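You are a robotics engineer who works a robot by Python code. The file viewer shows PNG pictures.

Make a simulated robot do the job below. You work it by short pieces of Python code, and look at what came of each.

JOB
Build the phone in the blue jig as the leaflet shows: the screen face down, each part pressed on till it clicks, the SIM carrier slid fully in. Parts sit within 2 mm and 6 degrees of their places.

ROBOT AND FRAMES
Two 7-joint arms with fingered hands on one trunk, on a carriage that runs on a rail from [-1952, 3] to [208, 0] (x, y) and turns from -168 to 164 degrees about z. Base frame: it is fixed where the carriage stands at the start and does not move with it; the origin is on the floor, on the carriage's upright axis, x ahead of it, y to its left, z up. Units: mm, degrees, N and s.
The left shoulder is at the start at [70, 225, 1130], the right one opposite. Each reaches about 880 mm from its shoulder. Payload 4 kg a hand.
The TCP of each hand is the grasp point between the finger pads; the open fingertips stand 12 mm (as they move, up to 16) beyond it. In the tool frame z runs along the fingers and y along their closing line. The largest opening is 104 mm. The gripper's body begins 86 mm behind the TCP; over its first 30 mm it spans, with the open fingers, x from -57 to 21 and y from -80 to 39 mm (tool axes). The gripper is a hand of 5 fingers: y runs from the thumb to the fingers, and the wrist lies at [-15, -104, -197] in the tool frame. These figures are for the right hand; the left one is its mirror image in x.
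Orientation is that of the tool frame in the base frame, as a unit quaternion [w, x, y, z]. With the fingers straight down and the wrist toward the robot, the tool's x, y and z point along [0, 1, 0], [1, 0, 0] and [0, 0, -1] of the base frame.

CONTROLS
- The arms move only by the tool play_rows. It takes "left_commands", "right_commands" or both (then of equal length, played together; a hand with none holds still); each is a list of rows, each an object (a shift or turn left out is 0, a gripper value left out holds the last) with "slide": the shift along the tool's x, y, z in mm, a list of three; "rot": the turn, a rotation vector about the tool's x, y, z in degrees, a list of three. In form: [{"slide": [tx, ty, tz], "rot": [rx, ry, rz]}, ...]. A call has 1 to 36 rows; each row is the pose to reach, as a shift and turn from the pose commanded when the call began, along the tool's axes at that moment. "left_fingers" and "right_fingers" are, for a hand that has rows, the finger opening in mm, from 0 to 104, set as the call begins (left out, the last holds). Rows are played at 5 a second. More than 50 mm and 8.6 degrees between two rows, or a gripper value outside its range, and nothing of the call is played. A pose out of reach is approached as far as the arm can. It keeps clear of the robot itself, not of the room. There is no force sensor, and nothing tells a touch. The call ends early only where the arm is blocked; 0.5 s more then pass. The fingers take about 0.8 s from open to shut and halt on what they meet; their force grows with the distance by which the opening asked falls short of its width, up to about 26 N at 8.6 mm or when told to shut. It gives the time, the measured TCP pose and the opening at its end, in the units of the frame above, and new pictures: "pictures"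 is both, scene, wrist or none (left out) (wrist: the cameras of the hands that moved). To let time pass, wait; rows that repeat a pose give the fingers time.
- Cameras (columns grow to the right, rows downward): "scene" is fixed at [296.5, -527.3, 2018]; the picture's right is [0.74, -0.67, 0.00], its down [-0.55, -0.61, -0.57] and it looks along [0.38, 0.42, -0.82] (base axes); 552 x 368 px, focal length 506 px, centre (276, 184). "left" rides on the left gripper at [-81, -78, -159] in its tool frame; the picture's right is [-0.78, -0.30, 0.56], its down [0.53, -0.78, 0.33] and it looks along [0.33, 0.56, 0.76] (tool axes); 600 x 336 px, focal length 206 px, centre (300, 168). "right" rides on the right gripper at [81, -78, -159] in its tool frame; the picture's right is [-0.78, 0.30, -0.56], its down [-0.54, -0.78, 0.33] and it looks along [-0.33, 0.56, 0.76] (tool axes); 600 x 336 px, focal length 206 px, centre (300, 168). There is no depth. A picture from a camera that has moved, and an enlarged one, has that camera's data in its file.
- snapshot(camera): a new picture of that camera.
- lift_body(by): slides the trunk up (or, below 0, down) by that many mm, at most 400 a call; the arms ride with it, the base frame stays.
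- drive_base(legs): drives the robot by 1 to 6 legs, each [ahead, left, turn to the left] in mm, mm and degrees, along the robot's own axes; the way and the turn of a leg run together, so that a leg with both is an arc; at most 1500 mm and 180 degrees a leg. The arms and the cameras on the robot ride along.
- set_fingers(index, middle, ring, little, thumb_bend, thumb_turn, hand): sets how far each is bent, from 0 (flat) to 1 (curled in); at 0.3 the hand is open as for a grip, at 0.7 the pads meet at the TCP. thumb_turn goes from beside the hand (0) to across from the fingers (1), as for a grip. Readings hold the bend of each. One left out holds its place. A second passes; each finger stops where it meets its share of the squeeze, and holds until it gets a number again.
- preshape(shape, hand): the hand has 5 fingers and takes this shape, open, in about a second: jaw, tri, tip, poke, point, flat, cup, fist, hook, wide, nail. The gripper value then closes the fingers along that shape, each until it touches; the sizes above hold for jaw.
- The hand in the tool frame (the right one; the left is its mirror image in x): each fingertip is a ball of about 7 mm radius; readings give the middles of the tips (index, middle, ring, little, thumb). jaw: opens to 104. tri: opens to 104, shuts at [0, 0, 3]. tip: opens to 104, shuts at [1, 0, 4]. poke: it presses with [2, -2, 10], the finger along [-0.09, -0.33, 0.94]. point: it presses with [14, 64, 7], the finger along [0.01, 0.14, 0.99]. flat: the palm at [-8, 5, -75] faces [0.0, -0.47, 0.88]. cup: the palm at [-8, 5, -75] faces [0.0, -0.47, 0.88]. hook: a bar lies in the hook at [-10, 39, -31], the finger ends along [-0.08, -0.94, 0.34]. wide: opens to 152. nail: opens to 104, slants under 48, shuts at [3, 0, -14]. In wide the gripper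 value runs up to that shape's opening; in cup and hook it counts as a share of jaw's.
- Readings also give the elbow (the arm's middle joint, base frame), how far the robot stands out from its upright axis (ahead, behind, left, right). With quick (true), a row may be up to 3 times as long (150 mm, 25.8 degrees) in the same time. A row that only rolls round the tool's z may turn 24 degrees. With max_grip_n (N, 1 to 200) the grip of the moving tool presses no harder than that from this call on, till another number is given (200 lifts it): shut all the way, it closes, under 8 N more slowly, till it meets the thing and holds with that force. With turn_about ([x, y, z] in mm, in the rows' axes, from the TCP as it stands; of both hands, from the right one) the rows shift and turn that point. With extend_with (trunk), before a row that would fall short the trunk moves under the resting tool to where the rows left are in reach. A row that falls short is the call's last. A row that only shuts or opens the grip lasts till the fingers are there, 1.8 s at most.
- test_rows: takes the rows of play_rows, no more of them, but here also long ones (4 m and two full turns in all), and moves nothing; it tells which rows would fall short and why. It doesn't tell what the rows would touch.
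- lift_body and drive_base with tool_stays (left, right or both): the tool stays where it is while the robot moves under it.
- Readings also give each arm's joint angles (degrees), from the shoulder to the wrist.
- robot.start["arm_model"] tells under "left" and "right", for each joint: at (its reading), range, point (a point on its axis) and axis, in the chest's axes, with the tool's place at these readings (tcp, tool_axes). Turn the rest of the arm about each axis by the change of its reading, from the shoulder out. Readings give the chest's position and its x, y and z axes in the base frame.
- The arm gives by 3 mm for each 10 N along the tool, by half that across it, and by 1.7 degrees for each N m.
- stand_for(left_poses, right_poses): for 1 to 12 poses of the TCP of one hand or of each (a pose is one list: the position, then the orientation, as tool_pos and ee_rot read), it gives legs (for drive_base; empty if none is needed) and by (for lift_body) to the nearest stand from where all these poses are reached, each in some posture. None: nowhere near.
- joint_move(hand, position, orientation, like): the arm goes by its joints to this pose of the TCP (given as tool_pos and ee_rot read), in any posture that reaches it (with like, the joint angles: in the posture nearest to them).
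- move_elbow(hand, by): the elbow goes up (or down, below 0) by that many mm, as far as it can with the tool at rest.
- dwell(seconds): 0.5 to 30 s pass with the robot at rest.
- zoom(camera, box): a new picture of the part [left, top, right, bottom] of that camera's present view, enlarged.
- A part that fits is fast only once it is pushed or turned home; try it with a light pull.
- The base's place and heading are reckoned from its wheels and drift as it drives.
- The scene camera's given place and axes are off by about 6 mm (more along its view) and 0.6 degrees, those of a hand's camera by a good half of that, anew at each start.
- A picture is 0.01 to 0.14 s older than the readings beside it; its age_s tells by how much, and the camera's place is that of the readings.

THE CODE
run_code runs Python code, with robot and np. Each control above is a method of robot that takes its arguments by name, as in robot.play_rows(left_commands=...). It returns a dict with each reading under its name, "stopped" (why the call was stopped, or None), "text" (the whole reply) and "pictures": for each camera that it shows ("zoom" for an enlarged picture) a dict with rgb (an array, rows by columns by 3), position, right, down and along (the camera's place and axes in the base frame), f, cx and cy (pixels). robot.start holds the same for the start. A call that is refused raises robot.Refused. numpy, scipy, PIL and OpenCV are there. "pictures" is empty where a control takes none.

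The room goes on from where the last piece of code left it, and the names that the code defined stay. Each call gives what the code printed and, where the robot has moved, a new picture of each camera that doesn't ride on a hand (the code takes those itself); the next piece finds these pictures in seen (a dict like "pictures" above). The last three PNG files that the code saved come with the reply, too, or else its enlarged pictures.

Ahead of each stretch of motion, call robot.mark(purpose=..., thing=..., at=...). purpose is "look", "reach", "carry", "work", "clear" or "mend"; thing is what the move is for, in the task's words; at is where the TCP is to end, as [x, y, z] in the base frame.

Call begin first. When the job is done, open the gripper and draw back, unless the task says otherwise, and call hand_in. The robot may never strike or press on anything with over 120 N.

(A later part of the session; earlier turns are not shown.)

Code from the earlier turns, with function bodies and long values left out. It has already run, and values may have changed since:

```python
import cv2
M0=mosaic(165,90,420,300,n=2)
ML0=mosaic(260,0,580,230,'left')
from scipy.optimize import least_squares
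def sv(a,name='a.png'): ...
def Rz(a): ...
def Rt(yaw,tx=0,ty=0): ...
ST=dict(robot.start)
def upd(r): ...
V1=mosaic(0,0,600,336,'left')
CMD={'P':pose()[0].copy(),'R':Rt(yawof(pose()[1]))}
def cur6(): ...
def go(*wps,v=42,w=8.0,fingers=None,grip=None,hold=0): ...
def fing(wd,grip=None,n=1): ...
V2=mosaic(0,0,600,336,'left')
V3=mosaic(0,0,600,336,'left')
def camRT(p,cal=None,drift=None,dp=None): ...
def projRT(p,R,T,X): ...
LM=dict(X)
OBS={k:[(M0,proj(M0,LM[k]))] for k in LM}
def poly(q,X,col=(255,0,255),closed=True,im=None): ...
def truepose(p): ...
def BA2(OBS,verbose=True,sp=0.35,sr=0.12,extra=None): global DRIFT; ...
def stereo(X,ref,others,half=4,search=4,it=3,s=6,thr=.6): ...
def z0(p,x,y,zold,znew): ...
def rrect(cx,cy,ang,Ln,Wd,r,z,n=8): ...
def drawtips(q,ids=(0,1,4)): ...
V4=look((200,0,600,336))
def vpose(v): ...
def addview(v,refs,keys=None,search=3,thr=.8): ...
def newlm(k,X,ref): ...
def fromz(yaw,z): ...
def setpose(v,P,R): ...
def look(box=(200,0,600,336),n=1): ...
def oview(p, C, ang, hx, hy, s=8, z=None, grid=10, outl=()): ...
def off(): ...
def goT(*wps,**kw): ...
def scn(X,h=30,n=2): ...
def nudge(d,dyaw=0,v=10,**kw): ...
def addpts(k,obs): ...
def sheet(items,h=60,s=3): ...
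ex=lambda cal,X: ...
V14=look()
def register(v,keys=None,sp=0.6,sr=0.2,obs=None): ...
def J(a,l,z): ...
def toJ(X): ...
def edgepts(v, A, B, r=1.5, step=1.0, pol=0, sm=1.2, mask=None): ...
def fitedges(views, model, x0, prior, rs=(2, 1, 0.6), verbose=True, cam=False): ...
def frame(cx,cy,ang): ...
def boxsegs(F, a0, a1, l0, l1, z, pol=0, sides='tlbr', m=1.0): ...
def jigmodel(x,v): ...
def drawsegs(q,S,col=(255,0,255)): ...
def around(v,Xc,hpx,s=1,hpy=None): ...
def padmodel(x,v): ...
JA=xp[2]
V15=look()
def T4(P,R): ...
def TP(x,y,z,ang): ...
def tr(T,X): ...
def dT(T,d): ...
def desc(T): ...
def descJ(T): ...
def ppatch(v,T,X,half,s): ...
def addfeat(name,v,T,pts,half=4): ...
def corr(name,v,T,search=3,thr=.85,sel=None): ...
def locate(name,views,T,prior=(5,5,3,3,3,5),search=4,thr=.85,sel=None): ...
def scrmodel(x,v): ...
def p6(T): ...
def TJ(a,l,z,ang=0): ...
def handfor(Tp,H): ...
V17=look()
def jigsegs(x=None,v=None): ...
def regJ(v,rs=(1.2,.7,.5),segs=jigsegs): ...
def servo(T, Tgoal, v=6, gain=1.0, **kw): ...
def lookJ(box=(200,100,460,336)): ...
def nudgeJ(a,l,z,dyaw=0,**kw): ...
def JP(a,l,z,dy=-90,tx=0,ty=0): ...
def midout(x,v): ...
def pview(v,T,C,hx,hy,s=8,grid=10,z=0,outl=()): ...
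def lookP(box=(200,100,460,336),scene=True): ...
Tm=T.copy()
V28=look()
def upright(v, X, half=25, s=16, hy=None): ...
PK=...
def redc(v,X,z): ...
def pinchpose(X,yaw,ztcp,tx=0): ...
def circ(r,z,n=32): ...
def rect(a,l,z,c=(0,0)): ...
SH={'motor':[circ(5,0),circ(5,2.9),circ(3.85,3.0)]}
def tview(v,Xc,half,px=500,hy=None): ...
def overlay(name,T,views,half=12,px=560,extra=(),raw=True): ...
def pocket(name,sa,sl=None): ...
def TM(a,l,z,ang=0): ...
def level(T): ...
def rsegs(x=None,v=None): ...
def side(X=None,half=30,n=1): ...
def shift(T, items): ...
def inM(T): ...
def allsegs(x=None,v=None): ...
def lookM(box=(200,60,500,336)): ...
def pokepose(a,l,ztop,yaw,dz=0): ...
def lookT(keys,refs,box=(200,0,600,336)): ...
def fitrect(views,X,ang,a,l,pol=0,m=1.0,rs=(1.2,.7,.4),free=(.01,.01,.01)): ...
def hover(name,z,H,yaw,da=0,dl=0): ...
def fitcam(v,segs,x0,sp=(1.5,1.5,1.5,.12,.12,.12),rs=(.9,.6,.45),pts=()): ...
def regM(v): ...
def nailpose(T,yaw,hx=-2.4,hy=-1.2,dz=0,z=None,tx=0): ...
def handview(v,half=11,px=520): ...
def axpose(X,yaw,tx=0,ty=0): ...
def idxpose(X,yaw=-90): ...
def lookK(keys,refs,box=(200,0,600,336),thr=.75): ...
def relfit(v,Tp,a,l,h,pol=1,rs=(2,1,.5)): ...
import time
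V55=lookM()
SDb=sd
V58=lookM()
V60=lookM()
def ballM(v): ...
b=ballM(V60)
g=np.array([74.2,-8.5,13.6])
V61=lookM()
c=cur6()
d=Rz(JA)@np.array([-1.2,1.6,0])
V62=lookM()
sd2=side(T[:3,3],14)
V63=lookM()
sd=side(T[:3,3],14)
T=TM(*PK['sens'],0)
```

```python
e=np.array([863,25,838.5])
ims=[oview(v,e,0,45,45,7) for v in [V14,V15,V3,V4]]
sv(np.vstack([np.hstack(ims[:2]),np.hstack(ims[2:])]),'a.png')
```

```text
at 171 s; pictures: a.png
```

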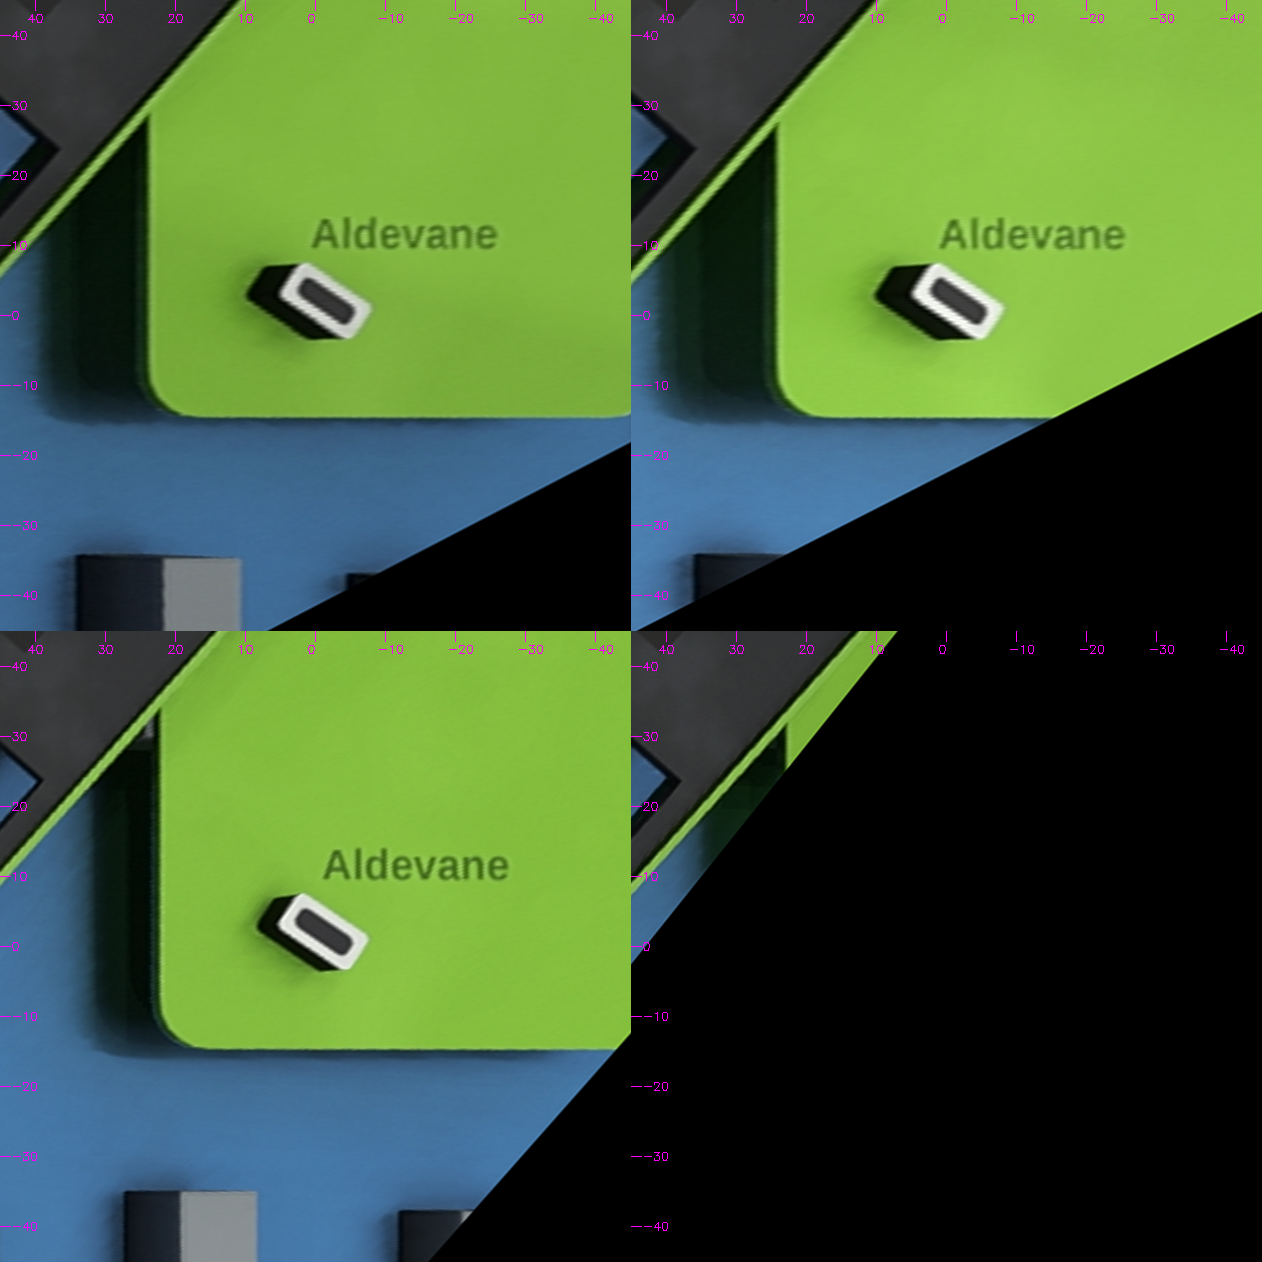

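```python
def midsegs(Tx):
    global Tm
    T0=Tm; Tm=Tx
    try: S=allsegs()[len(jigsegs()):]
    finally: Tm=T0
    return S
def fitTm(views,verbose=True):
    # joint fit of view corrections and the phone's shift in the jig
    dps=[v['dp'].copy() for v in views]; d=np.zeros(3); nj=len(jigsegs())
    mk=lambda d:Tm@TP(d[0],d[1],0,d[2])
    x=np.r_[d,np.concatenate(dps)]
    for r in(.9,.6,.45):
        D=[]
        for i,v in enumerate(views):
            v['dp']=x[3+6*i:9+6*i]; Tx=mk(x[:3])
            for j,(A,B,pol) in enumerate(jigsegs()+midsegs(Tx)):
                t,U,N,k=edgepts(v,A,B,r,pol=pol)
                if len(t)>1:
                    X=A+np.outer(t,B-A); D.append((i,j>=nj,tr(np.linalg.inv(Tx),X) if j>=nj else X,U,N,k,1/np.sqrt(max(len(t),8)/3)))
        rob=lambda z:np.sign(z)*np.sqrt(np.log1p(z*z))
        def f(x):
            Tx=mk(x[:3]); RT=[camRT(v,dp=x[3+6*i:9+6*i]) for i,v in enumerate(views)]
            o=[rob(((projRT(views[i],*RT[i],tr(Tx,X) if m else X)-U)*N).sum(1)/k/.12)*w for i,m,X,U,N,k,w in D]
            return np.r_[np.concatenate(o),x[:3]/[2,2,1],x[3:]/np.tile([1.5,1.5,1.5,.12,.12,.12],len(views))]
        x=least_squares(f,x).x
    for i,v in enumerate(views): v['dp']=dps[i]
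    if verbose: print('Tm shift',x[:3],[x[3+6*i:9+6*i].round(2) for i in range(len(views))])
    return mk(x[:3])
for vv in(V55,V58,V60,V61,V62,V63): Tn=fitTm([vv])
x=fitrect([V14,V15,V3],[863,25,838.7],55,12,6,1,free=(1,1,3))
sv(np.hstack([oview(v,[x[0],x[1],x[5]],x[2],12,12,20,outl=[tr(TP(x[0],x[1],x[5],x[2]),rect(x[3],x[4],0)),tr(TP(x[0],x[1],x[5],x[2]),rect(x[3],x[4],-3))]) for v in [V14,V15,V3]]),'a.png')
print(LM['ald'],LM['ear'])
```

```text
Tm shift [ 0.09  0.22 -0.04] [array([ 0.12, -0.37, -0.86, -0.02, -0.07,  0.06])]
Tm shift [-0.47  0.35 -0.32] [array([ 0.11,  0.72, -0.16,  0.01,  0.05, -0.01])]
Tm shift [-0.6   0.33 -0.27] [array([ 0.18,  0.36,  0.36, -0.03, -0.  , -0.02])]
Tm shift [-0.62  0.29 -0.17] [array([-0.4 ,  1.43, -0.75, -0.01, -0.02,  0.01])]
Tm shift [-0.15  0.63  0.17] [array([ 0.83,  0.74,  0.71, -0.02, -0.08, -0.01])]
Tm shift [ 0.02 -0.09 -0.16] [array([-0.12, -0.41, -0.4 , -0.02,  0.04, -0.19])]
fit [862.88  25.96  61.27  12.17   6.03 839.12] n 19 inl 0.89 mad 0.06
[874.74   7.65 836.39] [864.93  24.09 839.09]
at 171 s; pictures: a.png
```

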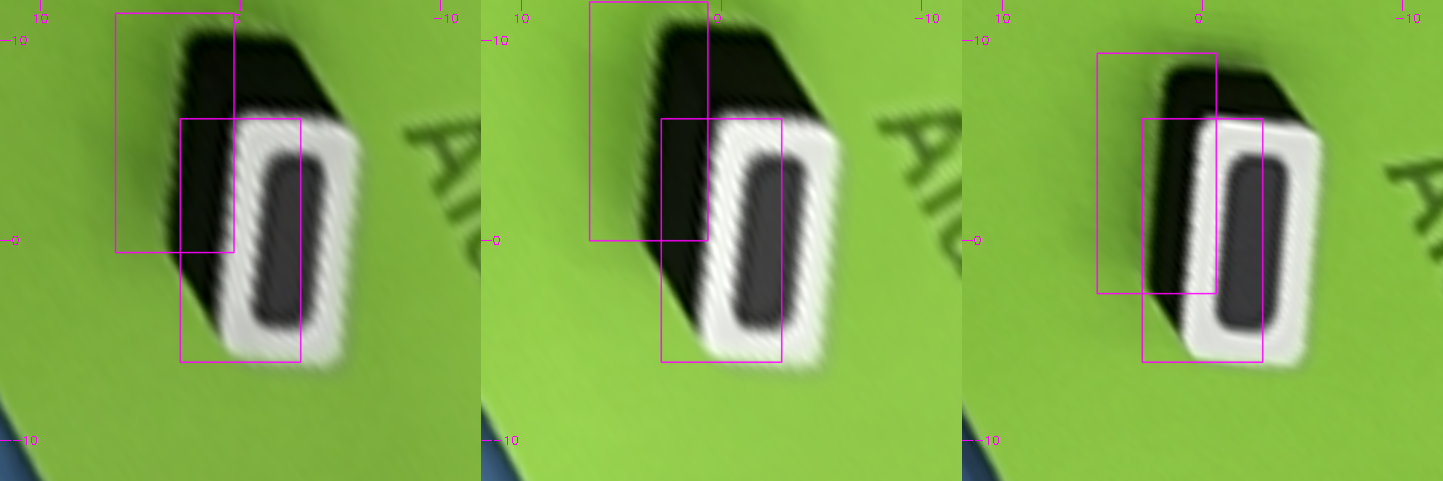

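```python
def sdiff(v0,v1,X,h=6,hy=3,s=10):
    a=upright(v0,X,h,s,hy)['rgb']; b=upright(v1,X,h+2,s,hy+2)['rgb']
    m=cv2.matchTemplate(cv2.GaussianBlur(b,(0,0),1.5),cv2.GaussianBlur(a,(0,0),1.5),cv2.TM_CCOEFF_NORMED); i,j=np.unravel_index(np.argmax(m),m.shape)
    if i in(0,m.shape[0]-1) or j in(0,m.shape[1]-1): return None
    di=.5*(m[i-1,j]-m[i+1,j])/(m[i-1,j]-2*m[i,j]+m[i+1,j]); dj=.5*(m[i,j-1]-m[i,j+1])/(m[i,j-1]-2*m[i,j]+m[i,j+1])
    return np.array([(j+dj-2*s)/s,(i+di-2*s)/s,m[i,j]]).round(2)
for nm,X in [('jig',J(-74,-42.45,846)),('jig',J(74,-42.45,846)),('jig',J(-86.9,-30,846)),('jig',J(-86.9,30,846)),('jig',J(-74,38.6,848)),('motor',TM(-62,-29,3)[:3,3]),('notch',TM(49,-37,4)[:3,3]),('notch',TM(65,-37,4)[:3,3]),('usb',TM(-81,0,4)[:3,3]),('corner',TM(-80,-35,4)[:3,3]),('camG',TM(41,21,1)[:3,3]),('bar',TM(-30,0,3)[:3,3])]:
    print(nm,sdiff(SDb,sd,X))
x=fitrect([V14,V15,V3],[864.9,24.1,839.1],56,12,6,1,free=(1,1,3))
Te=TP(x[0],x[1],x[5]-2.6,x[2]); xe=x
sv(np.hstack([oview(v,[x[0],x[1],x[5]],x[2],12,12,20,outl=[tr(TP(x[0],x[1],x[5],x[2]),rect(x[3],x[4],0)),tr(TP(x[0],x[1],x[5],x[2]),rect(x[3],x[4],-2.6))]) for v in [V14,V15,V3]]),'a.png')
sv(upright(sd,TM(0,0,0)[:3,3],100,8,40)['rgb'],'b.png')
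```

```text
jig [0.03 0.01 0.99]
jig [-0.44 -0.11  0.62]
jig [-0.02 -0.    0.99]
jig [-0.01 -0.03  0.99]
jig [-0.29 -0.01  0.98]
motor [-0.14  0.01  1.  ]
notch [-0.43 -0.12  0.96]
notch [-0.27 -0.05  0.77]
usb [-0.24  0.03  0.99]
corner [ 0.01 -0.    1.  ]
camG [-0.44 -0.08  0.99]
bar [-0.34 -0.04  1.  ]
fit [864.99  24.56  56.34  12.28   6.28 839.  ] n 84 inl 1.00 mad 0.03
at 171 s; pictures: a.png, b.png
```

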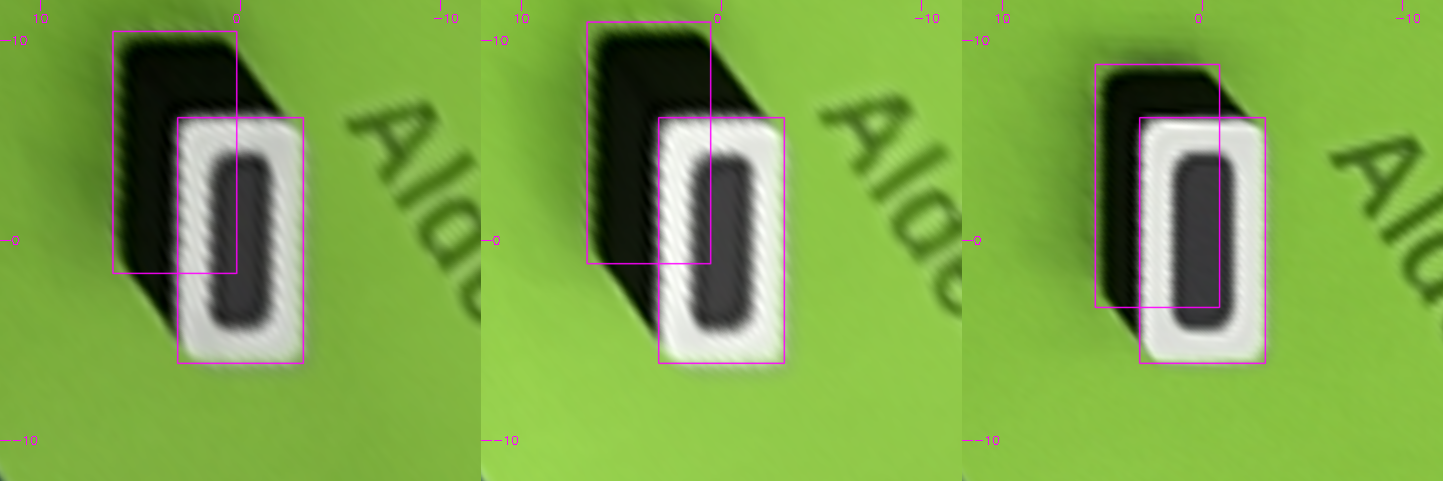

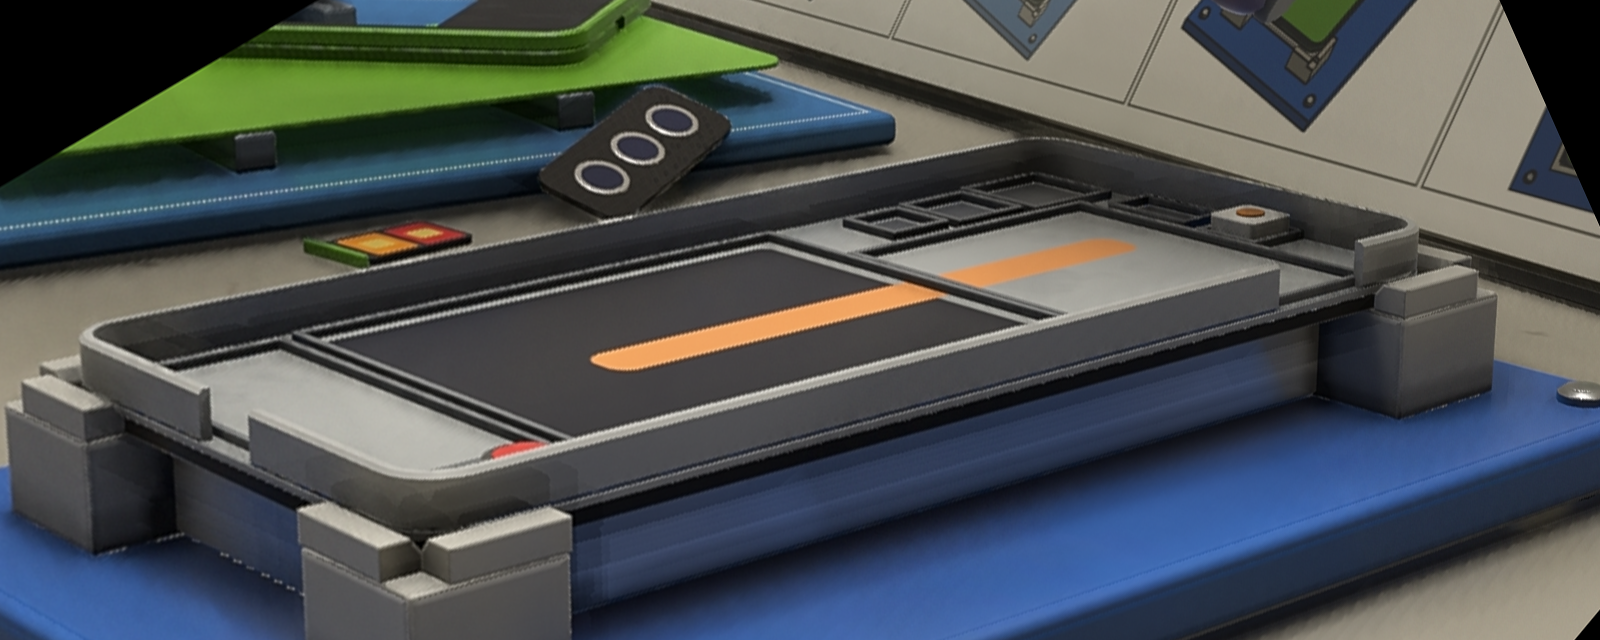

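```python
Tm=Tm@TP(0,0.4,0,0.13); MA=desc(Tm)[3]; print(MA)
SH['ear']=[rect(12,6,0),rect(12,6,2.55),rect(8.8,3,2.55)]
Te=TP(864.99,24.56,836.42,56.34); yw=56.34-90+5.5
npz=nailpose(Te,yw,-2.9,-2.0,1.0); print(npz)
robot.mark(purpose='reach',thing='earpiece',at=npz[:3])
upd(robot.preshape(shape='nail',hand='left'))
OFF=np.array([0,0.5,0.8])
hv=nailpose(Te,yw,-2.9,-2.0,10)
goT([900,-60,880,-45],[hv[0]+3,hv[1]-8,858,yw],hv,v=45,fingers=14,grip=8)
V64=lookT(['ald','ear','qr','txtP','txtE','txtS','bqr','b32','bLi'],[V3,V14,V15,ML0])
sv(overlay('ear',Te,[V64],25,900,raw=False),'a.png')
```

```text
8.373602808856177
[np.float64(868.12187889314), np.float64(26.172865338056607), np.float64(829.8199999999999), -28.159999999999997, 0]
t 174.3 at [868.3  26.8 840. ] err [0.18 1.13 1.98] rot err [ 0.06 -0.1   0.01] w 14.8
ald 0.85 [-0.5  0.3]; ear 0.90 [-0.6  0.2]; 
reg n 2 dp [ 0.17 -0.33  0.58  0.    0.   -0.01] rms 0.21 true [868.47  26.47 840.58] -cmd [0.35 0.79 2.56]
at 174 s; pictures: scene, a.png
```

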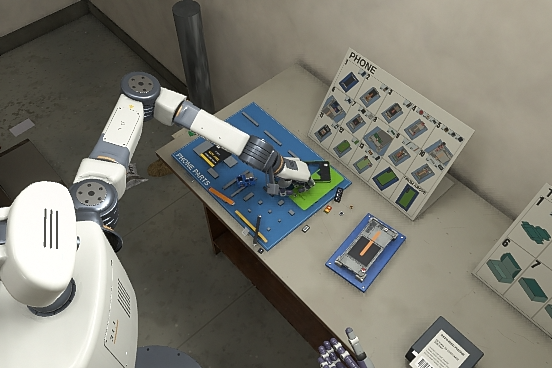

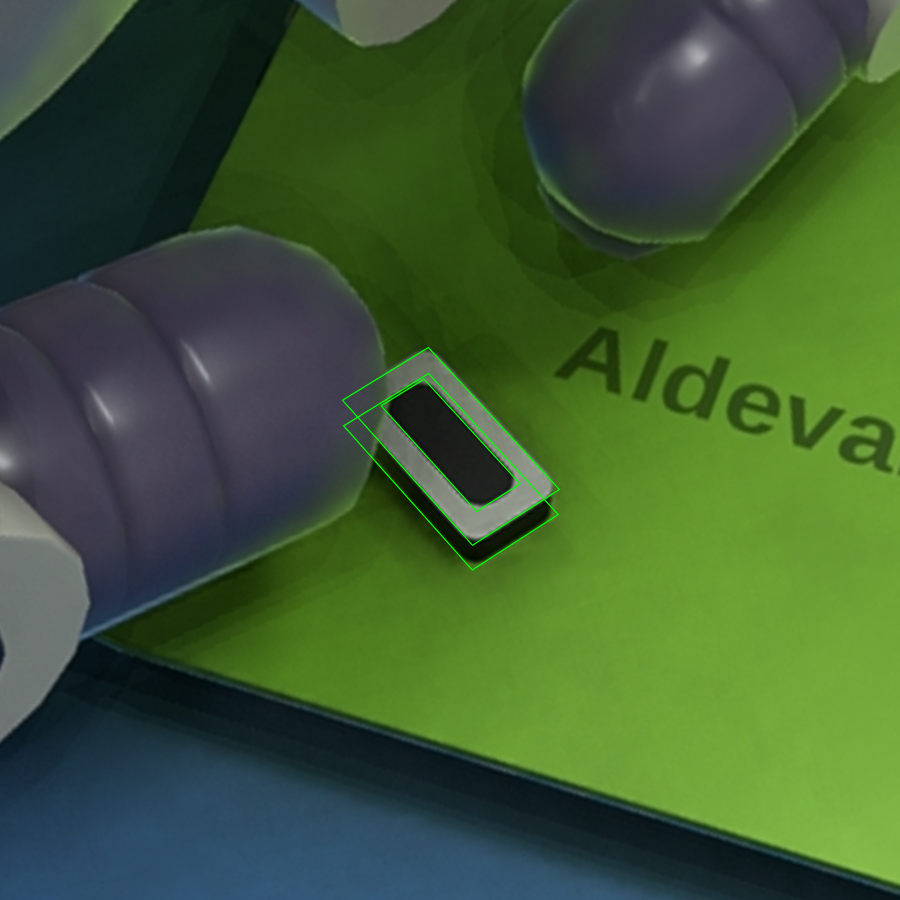

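```python
print({k:LM[k].round(1).tolist() for k in LM})
sv(cv2.resize(V64['rgb'],None,fx=.5,fy=.5,interpolation=cv2.INTER_AREA),'a.png')
sv(upright(side(Te[:3,3],50),Te[:3,3],45,12,22)['rgb'],'b.png')
```

```text
{'matNR': [697.8, -45.5, 828.0], 'matFR': [1018.3, -46.4, 828.0], 'matNL': [698.9, 385.1, 828.0], 'motor': [856.1, -61.8, 823.1], 'spk': [818.3, -67.6, 824.0], 'camS': [925.0, -100.5, 825.1], 'camG': [961.8, -103.8, 824.6], 'camB': [682.6, -35.8, 825.0], 'ear': [864.9, 24.1, 839.1], 'qr': [1004.2, 40.1, 841.9], 'sNL': [787.4, -187.8, 832.4], 'sFL': [971.2, -161.3, 832.5], 'sFR': [986.0, -265.0, 832.5], 'sNR': [802.1, -291.5, 832.5], 'sens': [821.6, 340.6, 832.1], 'bqr': [817.1, 308.3, 839.8], 'lens': [962.4, -54.0, 829.4], 'shield': [689.3, 33.1, 828.1], 'txtP': [712.9, 367.5, 828.0], 'txtS': [712.4, 231.9, 828.0], 'txtE': [717.2, 310.6, 828.0], 'b32': [782.8, 286.7, 839.8], 'bLi': [765.7, 269.1, 839.8], 'flexbk': [861.5, 344.8, 832.1], 'ald': [874.7, 7.7, 836.4], 'mb1': [776.5, 151.3, 837.0], 'mb2': [794.0, 143.2, 837.0], 'mb3': [787.4, 173.3, 837.1], 'sim1': [914.0, -63.2, 821.9], 'sim2': [904.3, -65.5, 821.8], 'sub1': [813.1, 422.0, 821.9], 'sub2': [830.9, 415.0, 822.1], 'or1': [978.5, 342.8, 838.3], 'or2': [905.2, 300.7, 838.5], 'fx1': [861.0, 339.8, 836.7], 'fx2': [873.6, 355.3, 837.3], 'matFL': [1019.4, 384.1, 828.0], 'r1': [901.4, 189.4, 835.1], 'r2': [893.9, 189.4, 835.0], 'r3': [967.2, 156.6, 835.0], 'lf': [1055.2, 159.8, 831.9], 'stain': [1049.5, 202.2, 820.5]}
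side reg 7 [-0.58 -0.42 -0.26 -0.06  0.12 -0.11]
at 174 s; pictures: a.png, b.png
```

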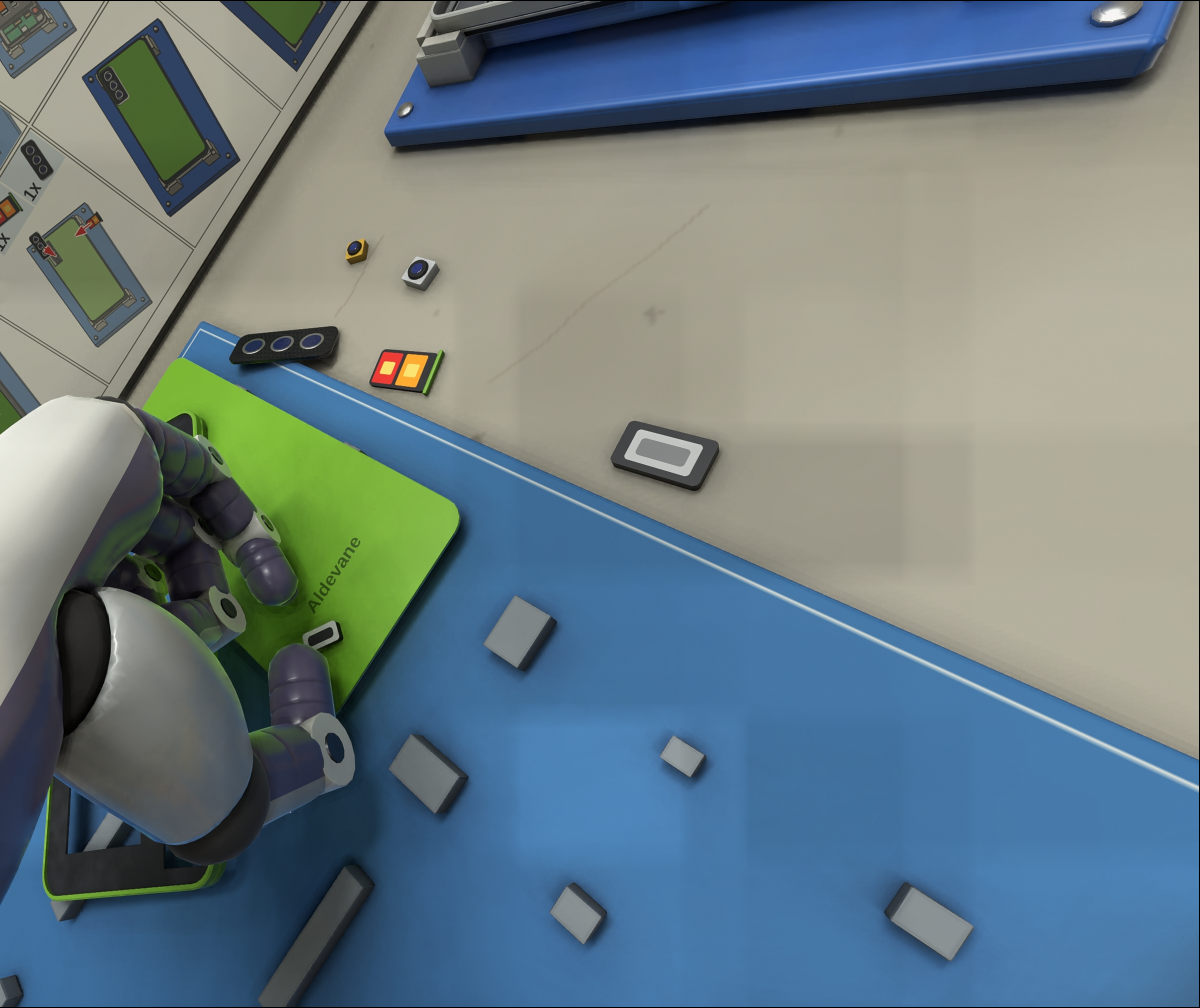

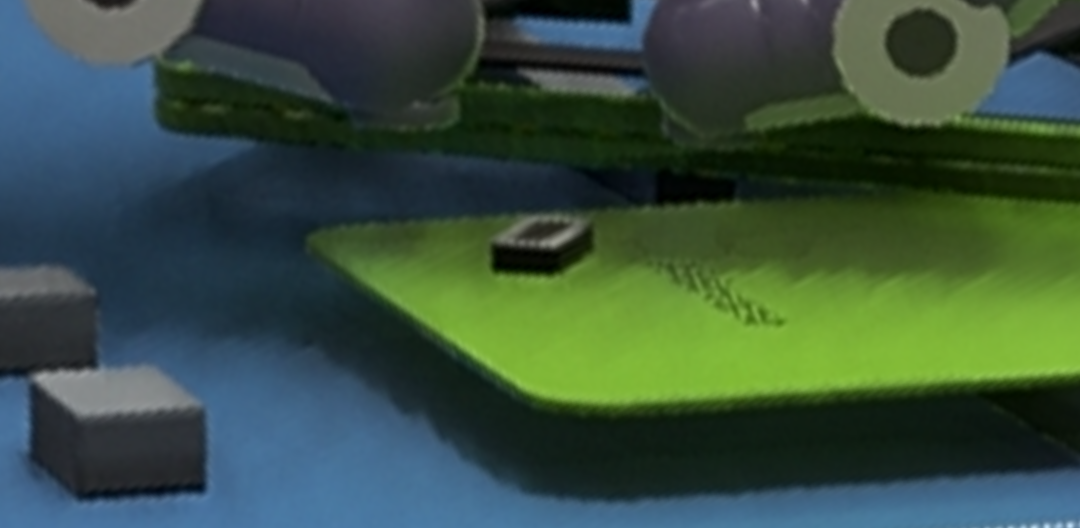

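```python
addview(V64,[V17,V1,V2,M0,V28],keys=['sNL','sFL','camS','camG','sim1','sim2','lens'],search=4,thr=.75); register(V64,sp=1,sr=.12)
def inhand(v,T): return np.linalg.inv(T4(*truepose(v)))@T
print(desc(inhand(V64,Te)), V64['tips'][[0,4]])
SDe=side(Te[:3,3],50)
def tipo(v):
    P,R=truepose(v); out=[]
    for i,r in((0,7),(4,8)):
        c=P+R@v['tips'][i]; t=np.linspace(0,2*np.pi,40); out.append((c,r))
    return out
def ballo(v,view):
    out=[]; Tc=camRT(view)[1]
    for c,r in tipo(v):
        a=c-Tc; a/=np.linalg.norm(a); e1=np.cross(a,[0,0,1.]); e1/=np.linalg.norm(e1); e2=np.cross(a,e1); t=np.linspace(0,2*np.pi,40)[:,None]
        out.append(c+r*(np.cos(t)*e1+np.sin(t)*e2))
    return out
sv(np.hstack([overlay('ear',Te,[V64],25,700,raw=False,extra=ballo(V64,V64)),overlay('ear',Te,[SDe],25,700,raw=False,extra=ballo(V64,SDe))]),'a.png')
```

```text
sFL 0.97 [ 0.8 -0.8]; camS 0.97 [ 0.2 -0.4]; camG 0.84 [ 0.3 -0.2]; sim1 0.99 [ 0.1 -0.2]; sim2 0.99 [ 0.1 -0.2]; 
reg n 7 dp [ 0.44 -0.29  0.24  0.08  0.02 -0.01] rms 0.49 true [868.74  26.51 840.24] -cmd [0.62 0.83 2.22]
[ -3.5   -2.39   3.81   5.5   -0.16 179.99] [[ -3.2  12.5 -14.2]
 [ -1.8 -15.3 -16.2]]
side reg 7 [-0.59 -0.42 -0.27 -0.05  0.12 -0.11]
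at 174 s; pictures: a.png
```

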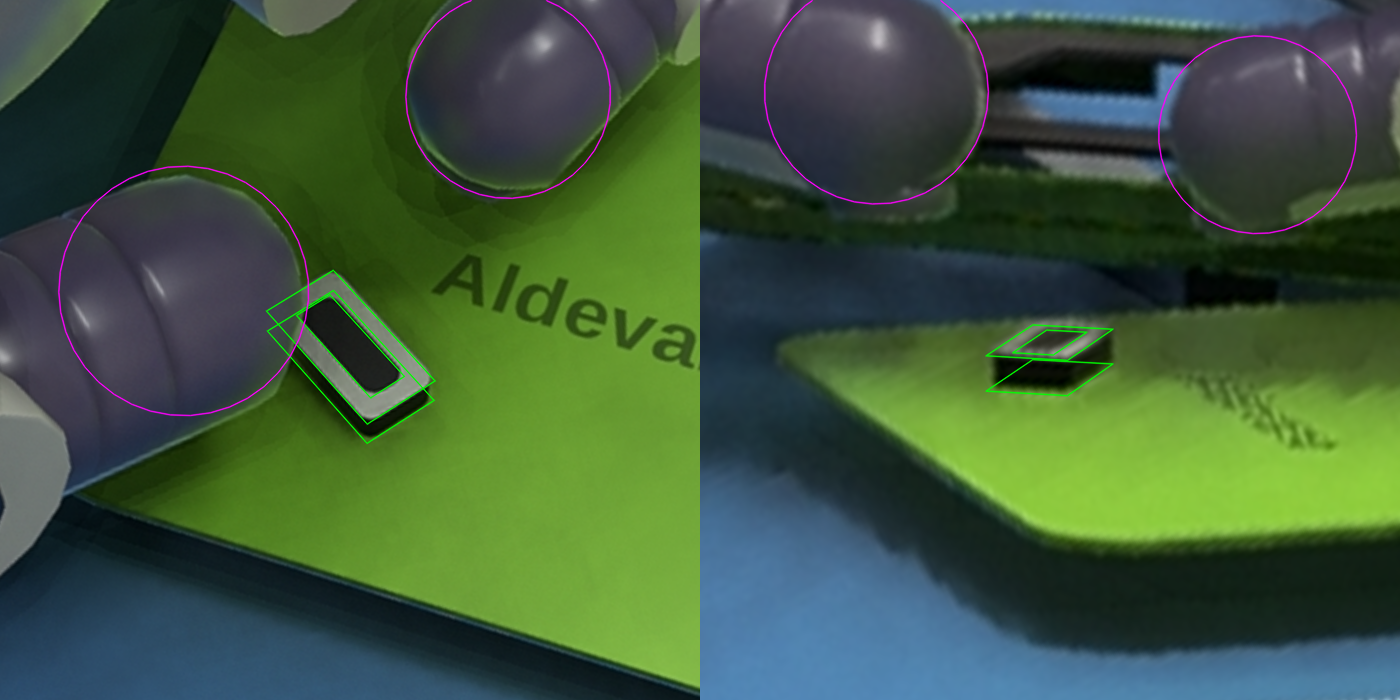

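```python
def toward(v,T,h,dyaw=0,vv=10,**kw):
    # move so that the part origin comes to tool coordinates h
    P,R=truepose(v); d=T[:3,3]-(P+R@np.array(h,float)); print('move',d); return nudge(d,dyaw,v=vv,**kw)
toward(V64,Te,[-2.9,-2.0,-6.5],vv=14)
KE=['ald','sNL','sFL','camS','camG','sim1','sim2']
V65=lookK(KE,[V64,V17,V1,V2,V14,V3])
print(desc(inhand(V65,Te)))
SDe2=side(Te[:3,3],50)
sv(np.hstack([overlay('ear',Te,[V65],18,700,raw=False),upright(SDe2,Te[:3,3],18,700/36)['rgb']]),'a.png')
```

```text
move [ -0.61  -0.32 -10.31]
t 175.0 at [868.1  25.8 829.2] err [0.59 0.44 1.49] rot err [ 0.06 -0.1   0.01] w 14.4
ald 0.80 [-0.5 -3.7]; sFL 0.99 [ 0.1 -0.2]; camS 0.99 [-0.4 -0. ]; camG 0.99 [-0.4  0.1]; sim1 0.99 [-0.5  0. ]; sim2 0.99 [-0.5  0.2]; 
reg n 6 dp [-0.76  0.75  2.09  0.23  0.26 -0.07] rms 6.77 true [867.34  26.55 831.29] -cmd [-0.17  1.19  3.57]
[ -2.85  -1.16  -5.14   5.44  -0.15 179.71]
side reg 7 [-0.67 -0.38 -0.01 -0.08  0.11 -0.1 ]
at 175 s; pictures: scene, a.png
```

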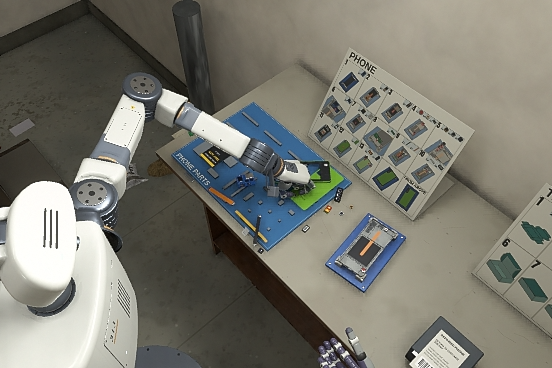

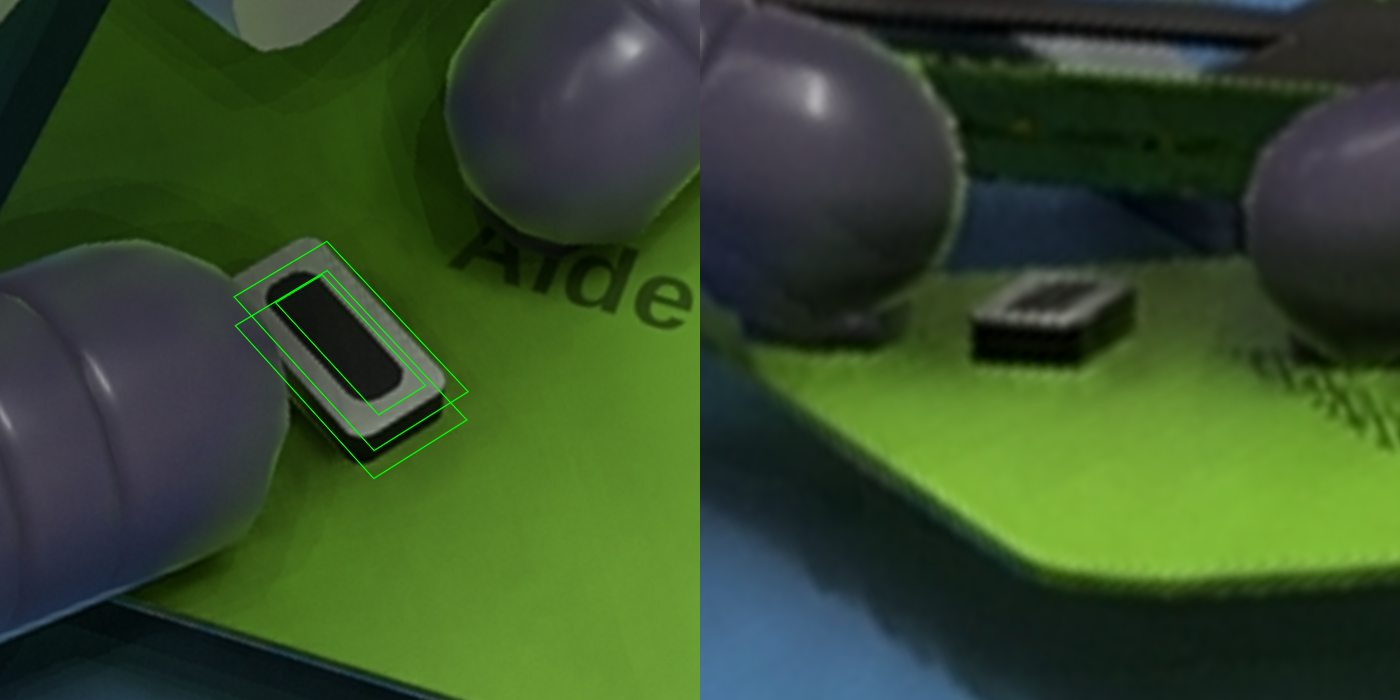

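```python
def drop(v,k): OBS[k]=[(p,uv) for p,uv in OBS[k] if p is not v]
drop(V65,'ald'); V65['dp']=np.zeros(6); addview(V65,[V64],keys=['ear'],search=3); register(V65,sp=1,sr=.12)
print(desc(inhand(V65,Te)))
for X in([865,24.5,838],[850,-27,836],[900,-28,836]): print(sdiff(SDe,SDe2,X,5,3))
sv(np.hstack([overlay('ear',Te,[V65],18,700,raw=False,extra=ballo(V65,V65)),overlay('ear',Te,[SDe2],18,700,raw=False,extra=ballo(V65,SDe2))]),'a.png')
```

```text
ear 0.92 [-0.6 -0.4]; 
reg n 6 dp [ 0.13  0.13  0.7   0.16  0.08 -0.02] rms 0.71 true [868.23  25.93 829.9 ] -cmd [0.72 0.57 2.19]
[ -2.71  -2.22  -6.52   5.49  -0.19 179.9 ]
[-0.16  0.07  0.97]
[-0.08  0.01  1.  ]
[-0.05  0.03  1.  ]
at 175 s; pictures: a.png
```

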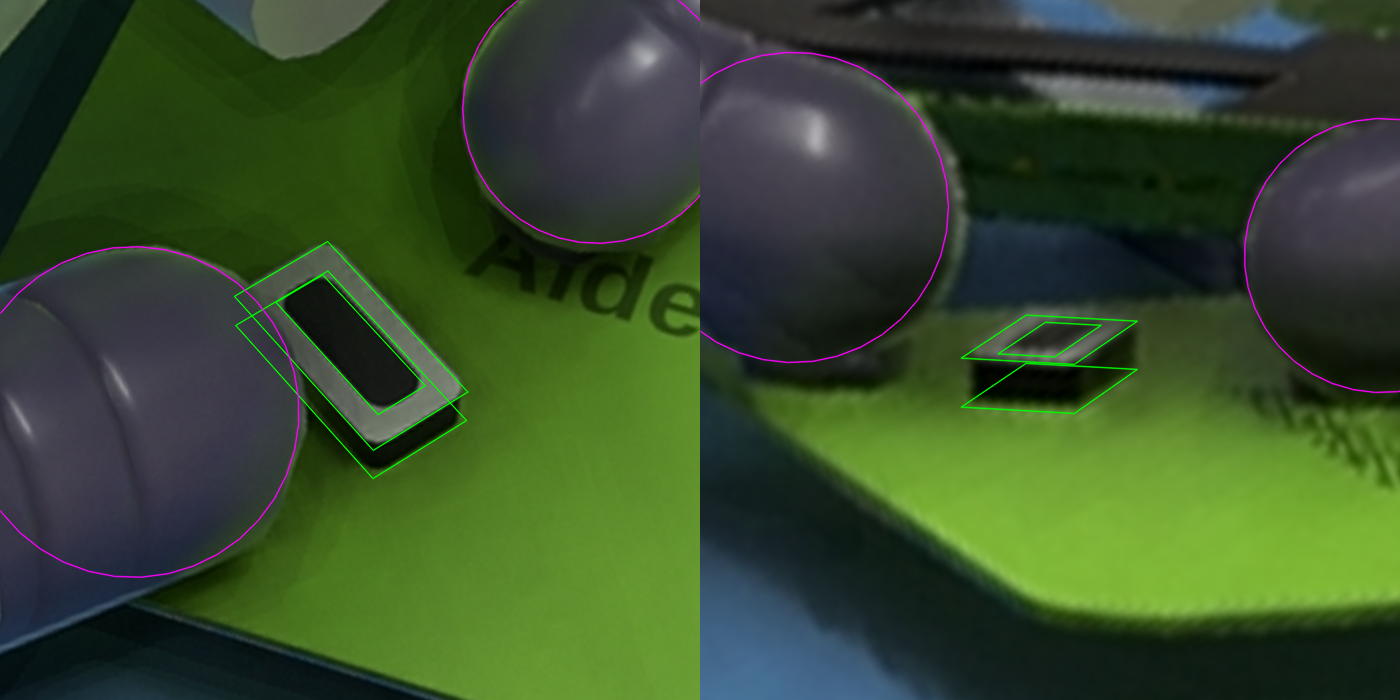

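```python
fing(0,7)
time.sleep(1); V66=look((200,60,500,336)); SDe3=side(Te[:3,3],50)
sv(np.hstack([handview(V66,11,700),upright(SDe3,Te[:3,3]+[0,0,3],14,25)['rgb']]),'a.png')
```

```text
w 1.5 [[-3.7, 6.2, -13.8], [9.2, -3.2, -53.0], [25.2, -7.3, -61.0], [36.1, -8.2, -67.9], [-3.6, -10.7, -14.8]] [0.29 0.44 0.99]
side reg 7 [-0.87 -0.33 -0.02 -0.06  0.09 -0.1 ]
at 177 s; pictures: scene, a.png
```

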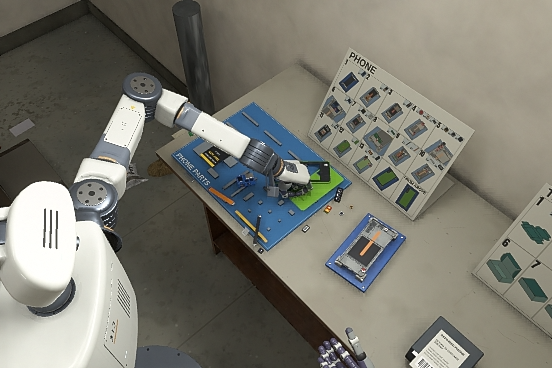

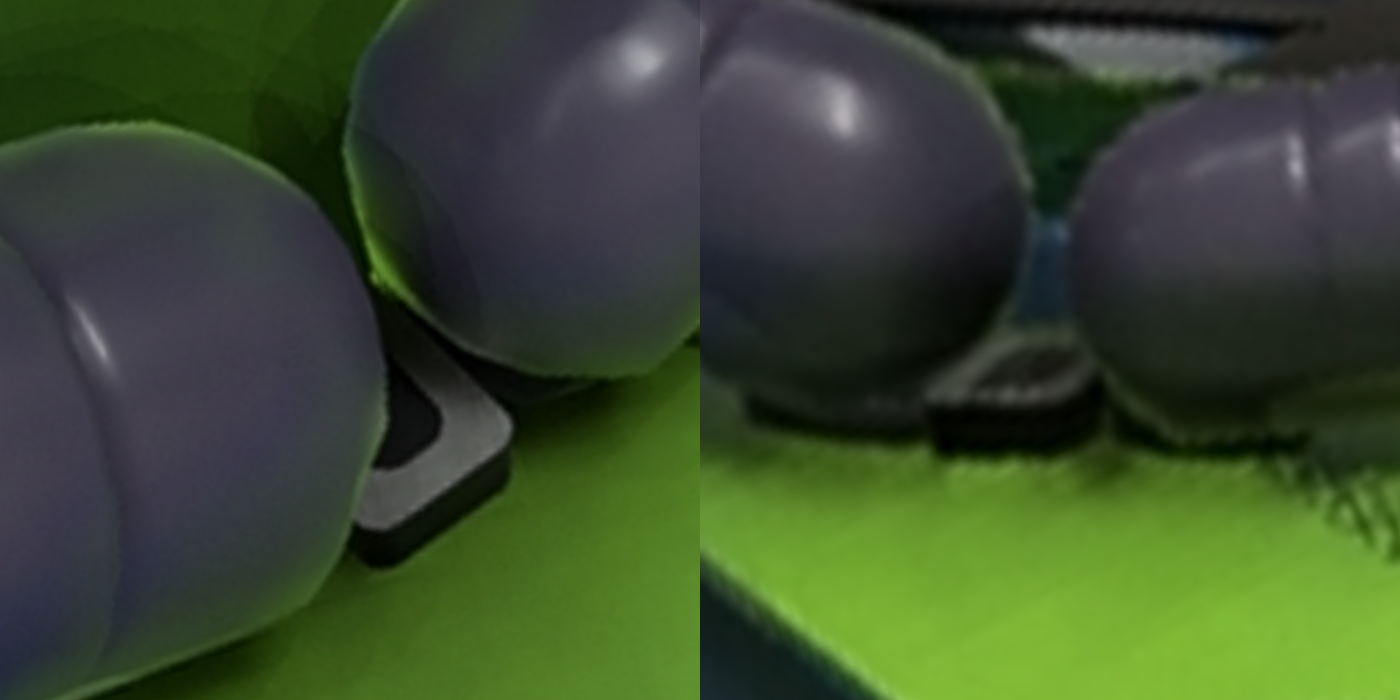

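```python
robot.mark(purpose='carry',thing='earpiece',at=list(TM(*PK['ear'],0)[:3,3]))
nudge([0,0,12],v=25)
V67=lookK(KE,[V64,V17,V1,V2,V14,V3]); SDe4=side(Te[:3,3],50)
H=T4(np.array([-2.9,-2.2,-6.5]),Rt(yw).T@Rz(56.34)); T=T4(*truepose(V67))@H
sv(overlay('ear',T,[V67,SDe4],11,600),'a.png')
```

```text
t 177.3 at [867.1  24.4 839.6] err [-0.41 -0.96 -0.11] rot err [ 0.16 -0.04 -0.09] w 1.0
ald 0.87 [-2.8  0.6]; sNL 0.86 [-0.1 -0.2]; sFL 1.00 [ 0.2 -0.9]; camS 0.99 [-0.1 -0.8]; camG 0.99 [-0.1 -0.6]; sim1 0.99 [-0.1 -0.7]; sim2 0.99 [-0.1 -0.6]; 
reg n 7 dp [ 0.32  0.75  0.78  0.15  0.31 -0.08] rms 5.05 true [867.42  25.15 840.38] -cmd [-0.09 -0.2   0.67]
side reg 7 [-1.07 -0.32  0.04 -0.06  0.09 -0.11]
at 177 s; pictures: scene, a.png
```

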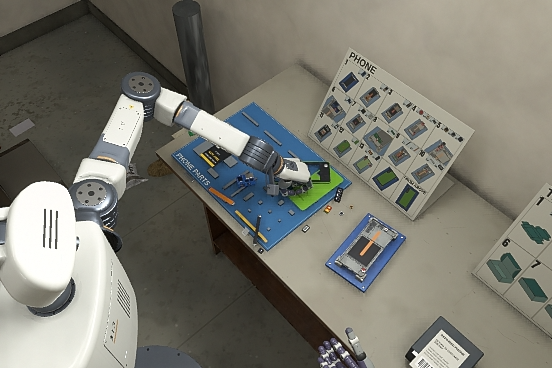

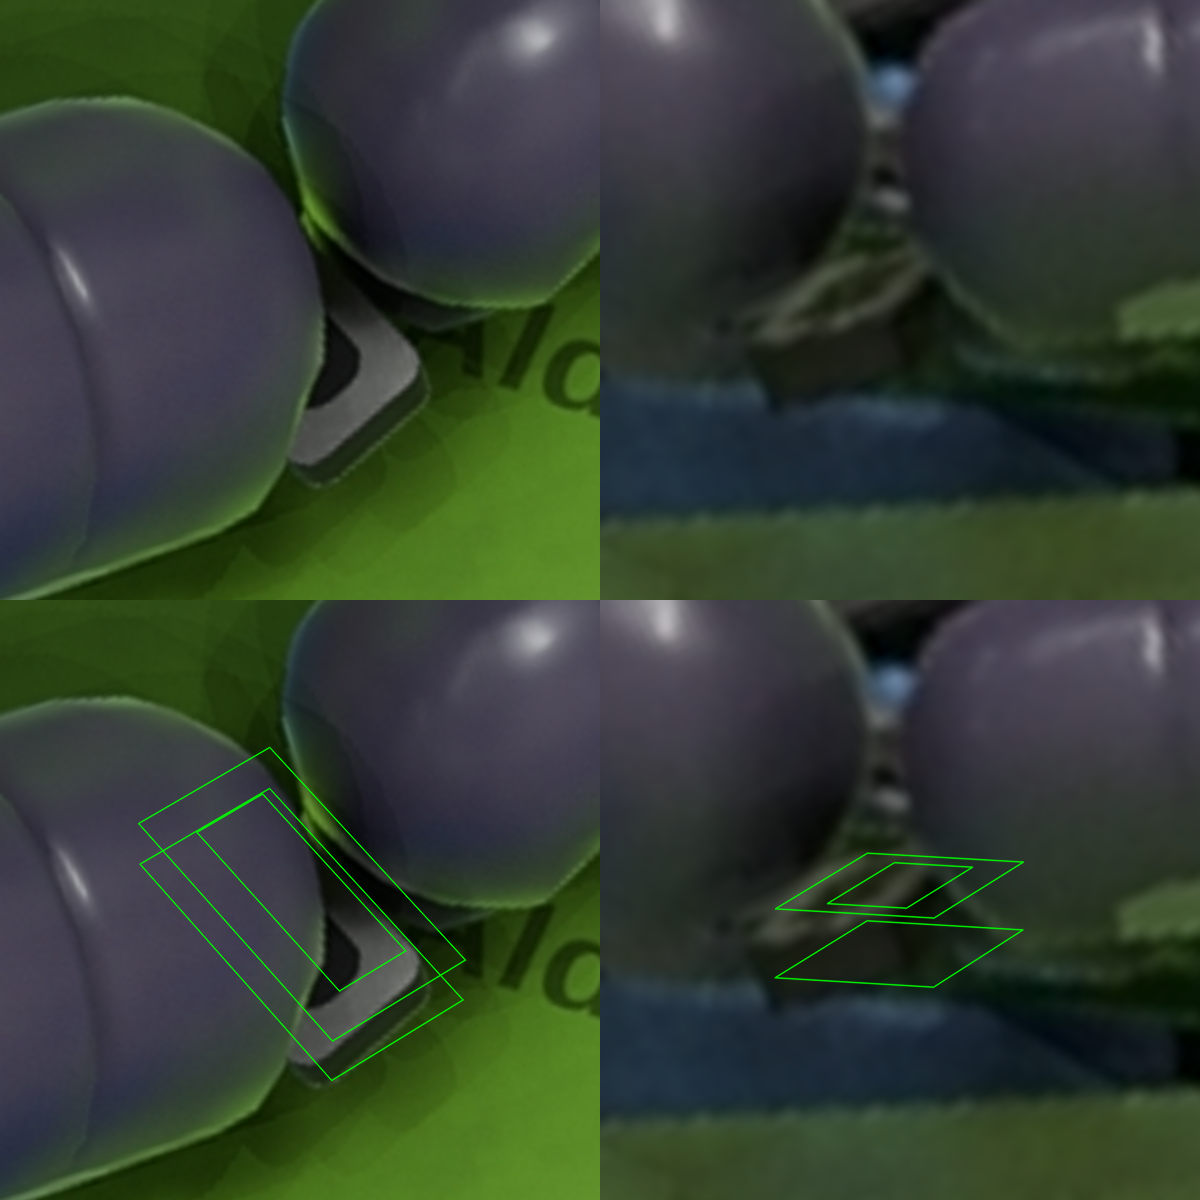

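```python
drop(V67,'ald'); V67['dp']=np.zeros(6); register(V67,sp=1,sr=.12)
time.sleep(2)
s5=side(Te[:3,3],50,n=3); v=look((200,60,500,336)); v['dp']=V67['dp']; print(v['w'],v['tips'][[0,4]],V67['tips'][[0,4]],ST['t'])
X=(T4(*truepose(V67))@H)[:3,3]
g=lambda im:np.clip(255*(im/255.)**.6,0,255).astype(np.uint8)
sv(np.vstack([np.hstack([g(upright(SDe4,X+[0,0,3],12,25)['rgb']),g(upright(s5,X+[0,0,3],12,25)['rgb'])]),np.hstack([g(handview(V67,9,600)),g(handview(v,9,600))])]),'a.png')
```

```text
reg n 6 dp [-0.13  0.7   0.46  0.06  0.15  0.04] rms 0.52 true [866.97  25.1  840.06] -cmd [-0.54 -0.26  0.35]
side reg 7 [-1.08 -0.3   0.03 -0.06  0.08 -0.12]
1.0 [[ -4.9   5.2 -15. ]
 [ -3.1 -11.4 -14.2]] [[ -4.9   5.2 -15. ]
 [ -3.1 -11.4 -14.2]] 177.3
at 177 s; pictures: a.png
```

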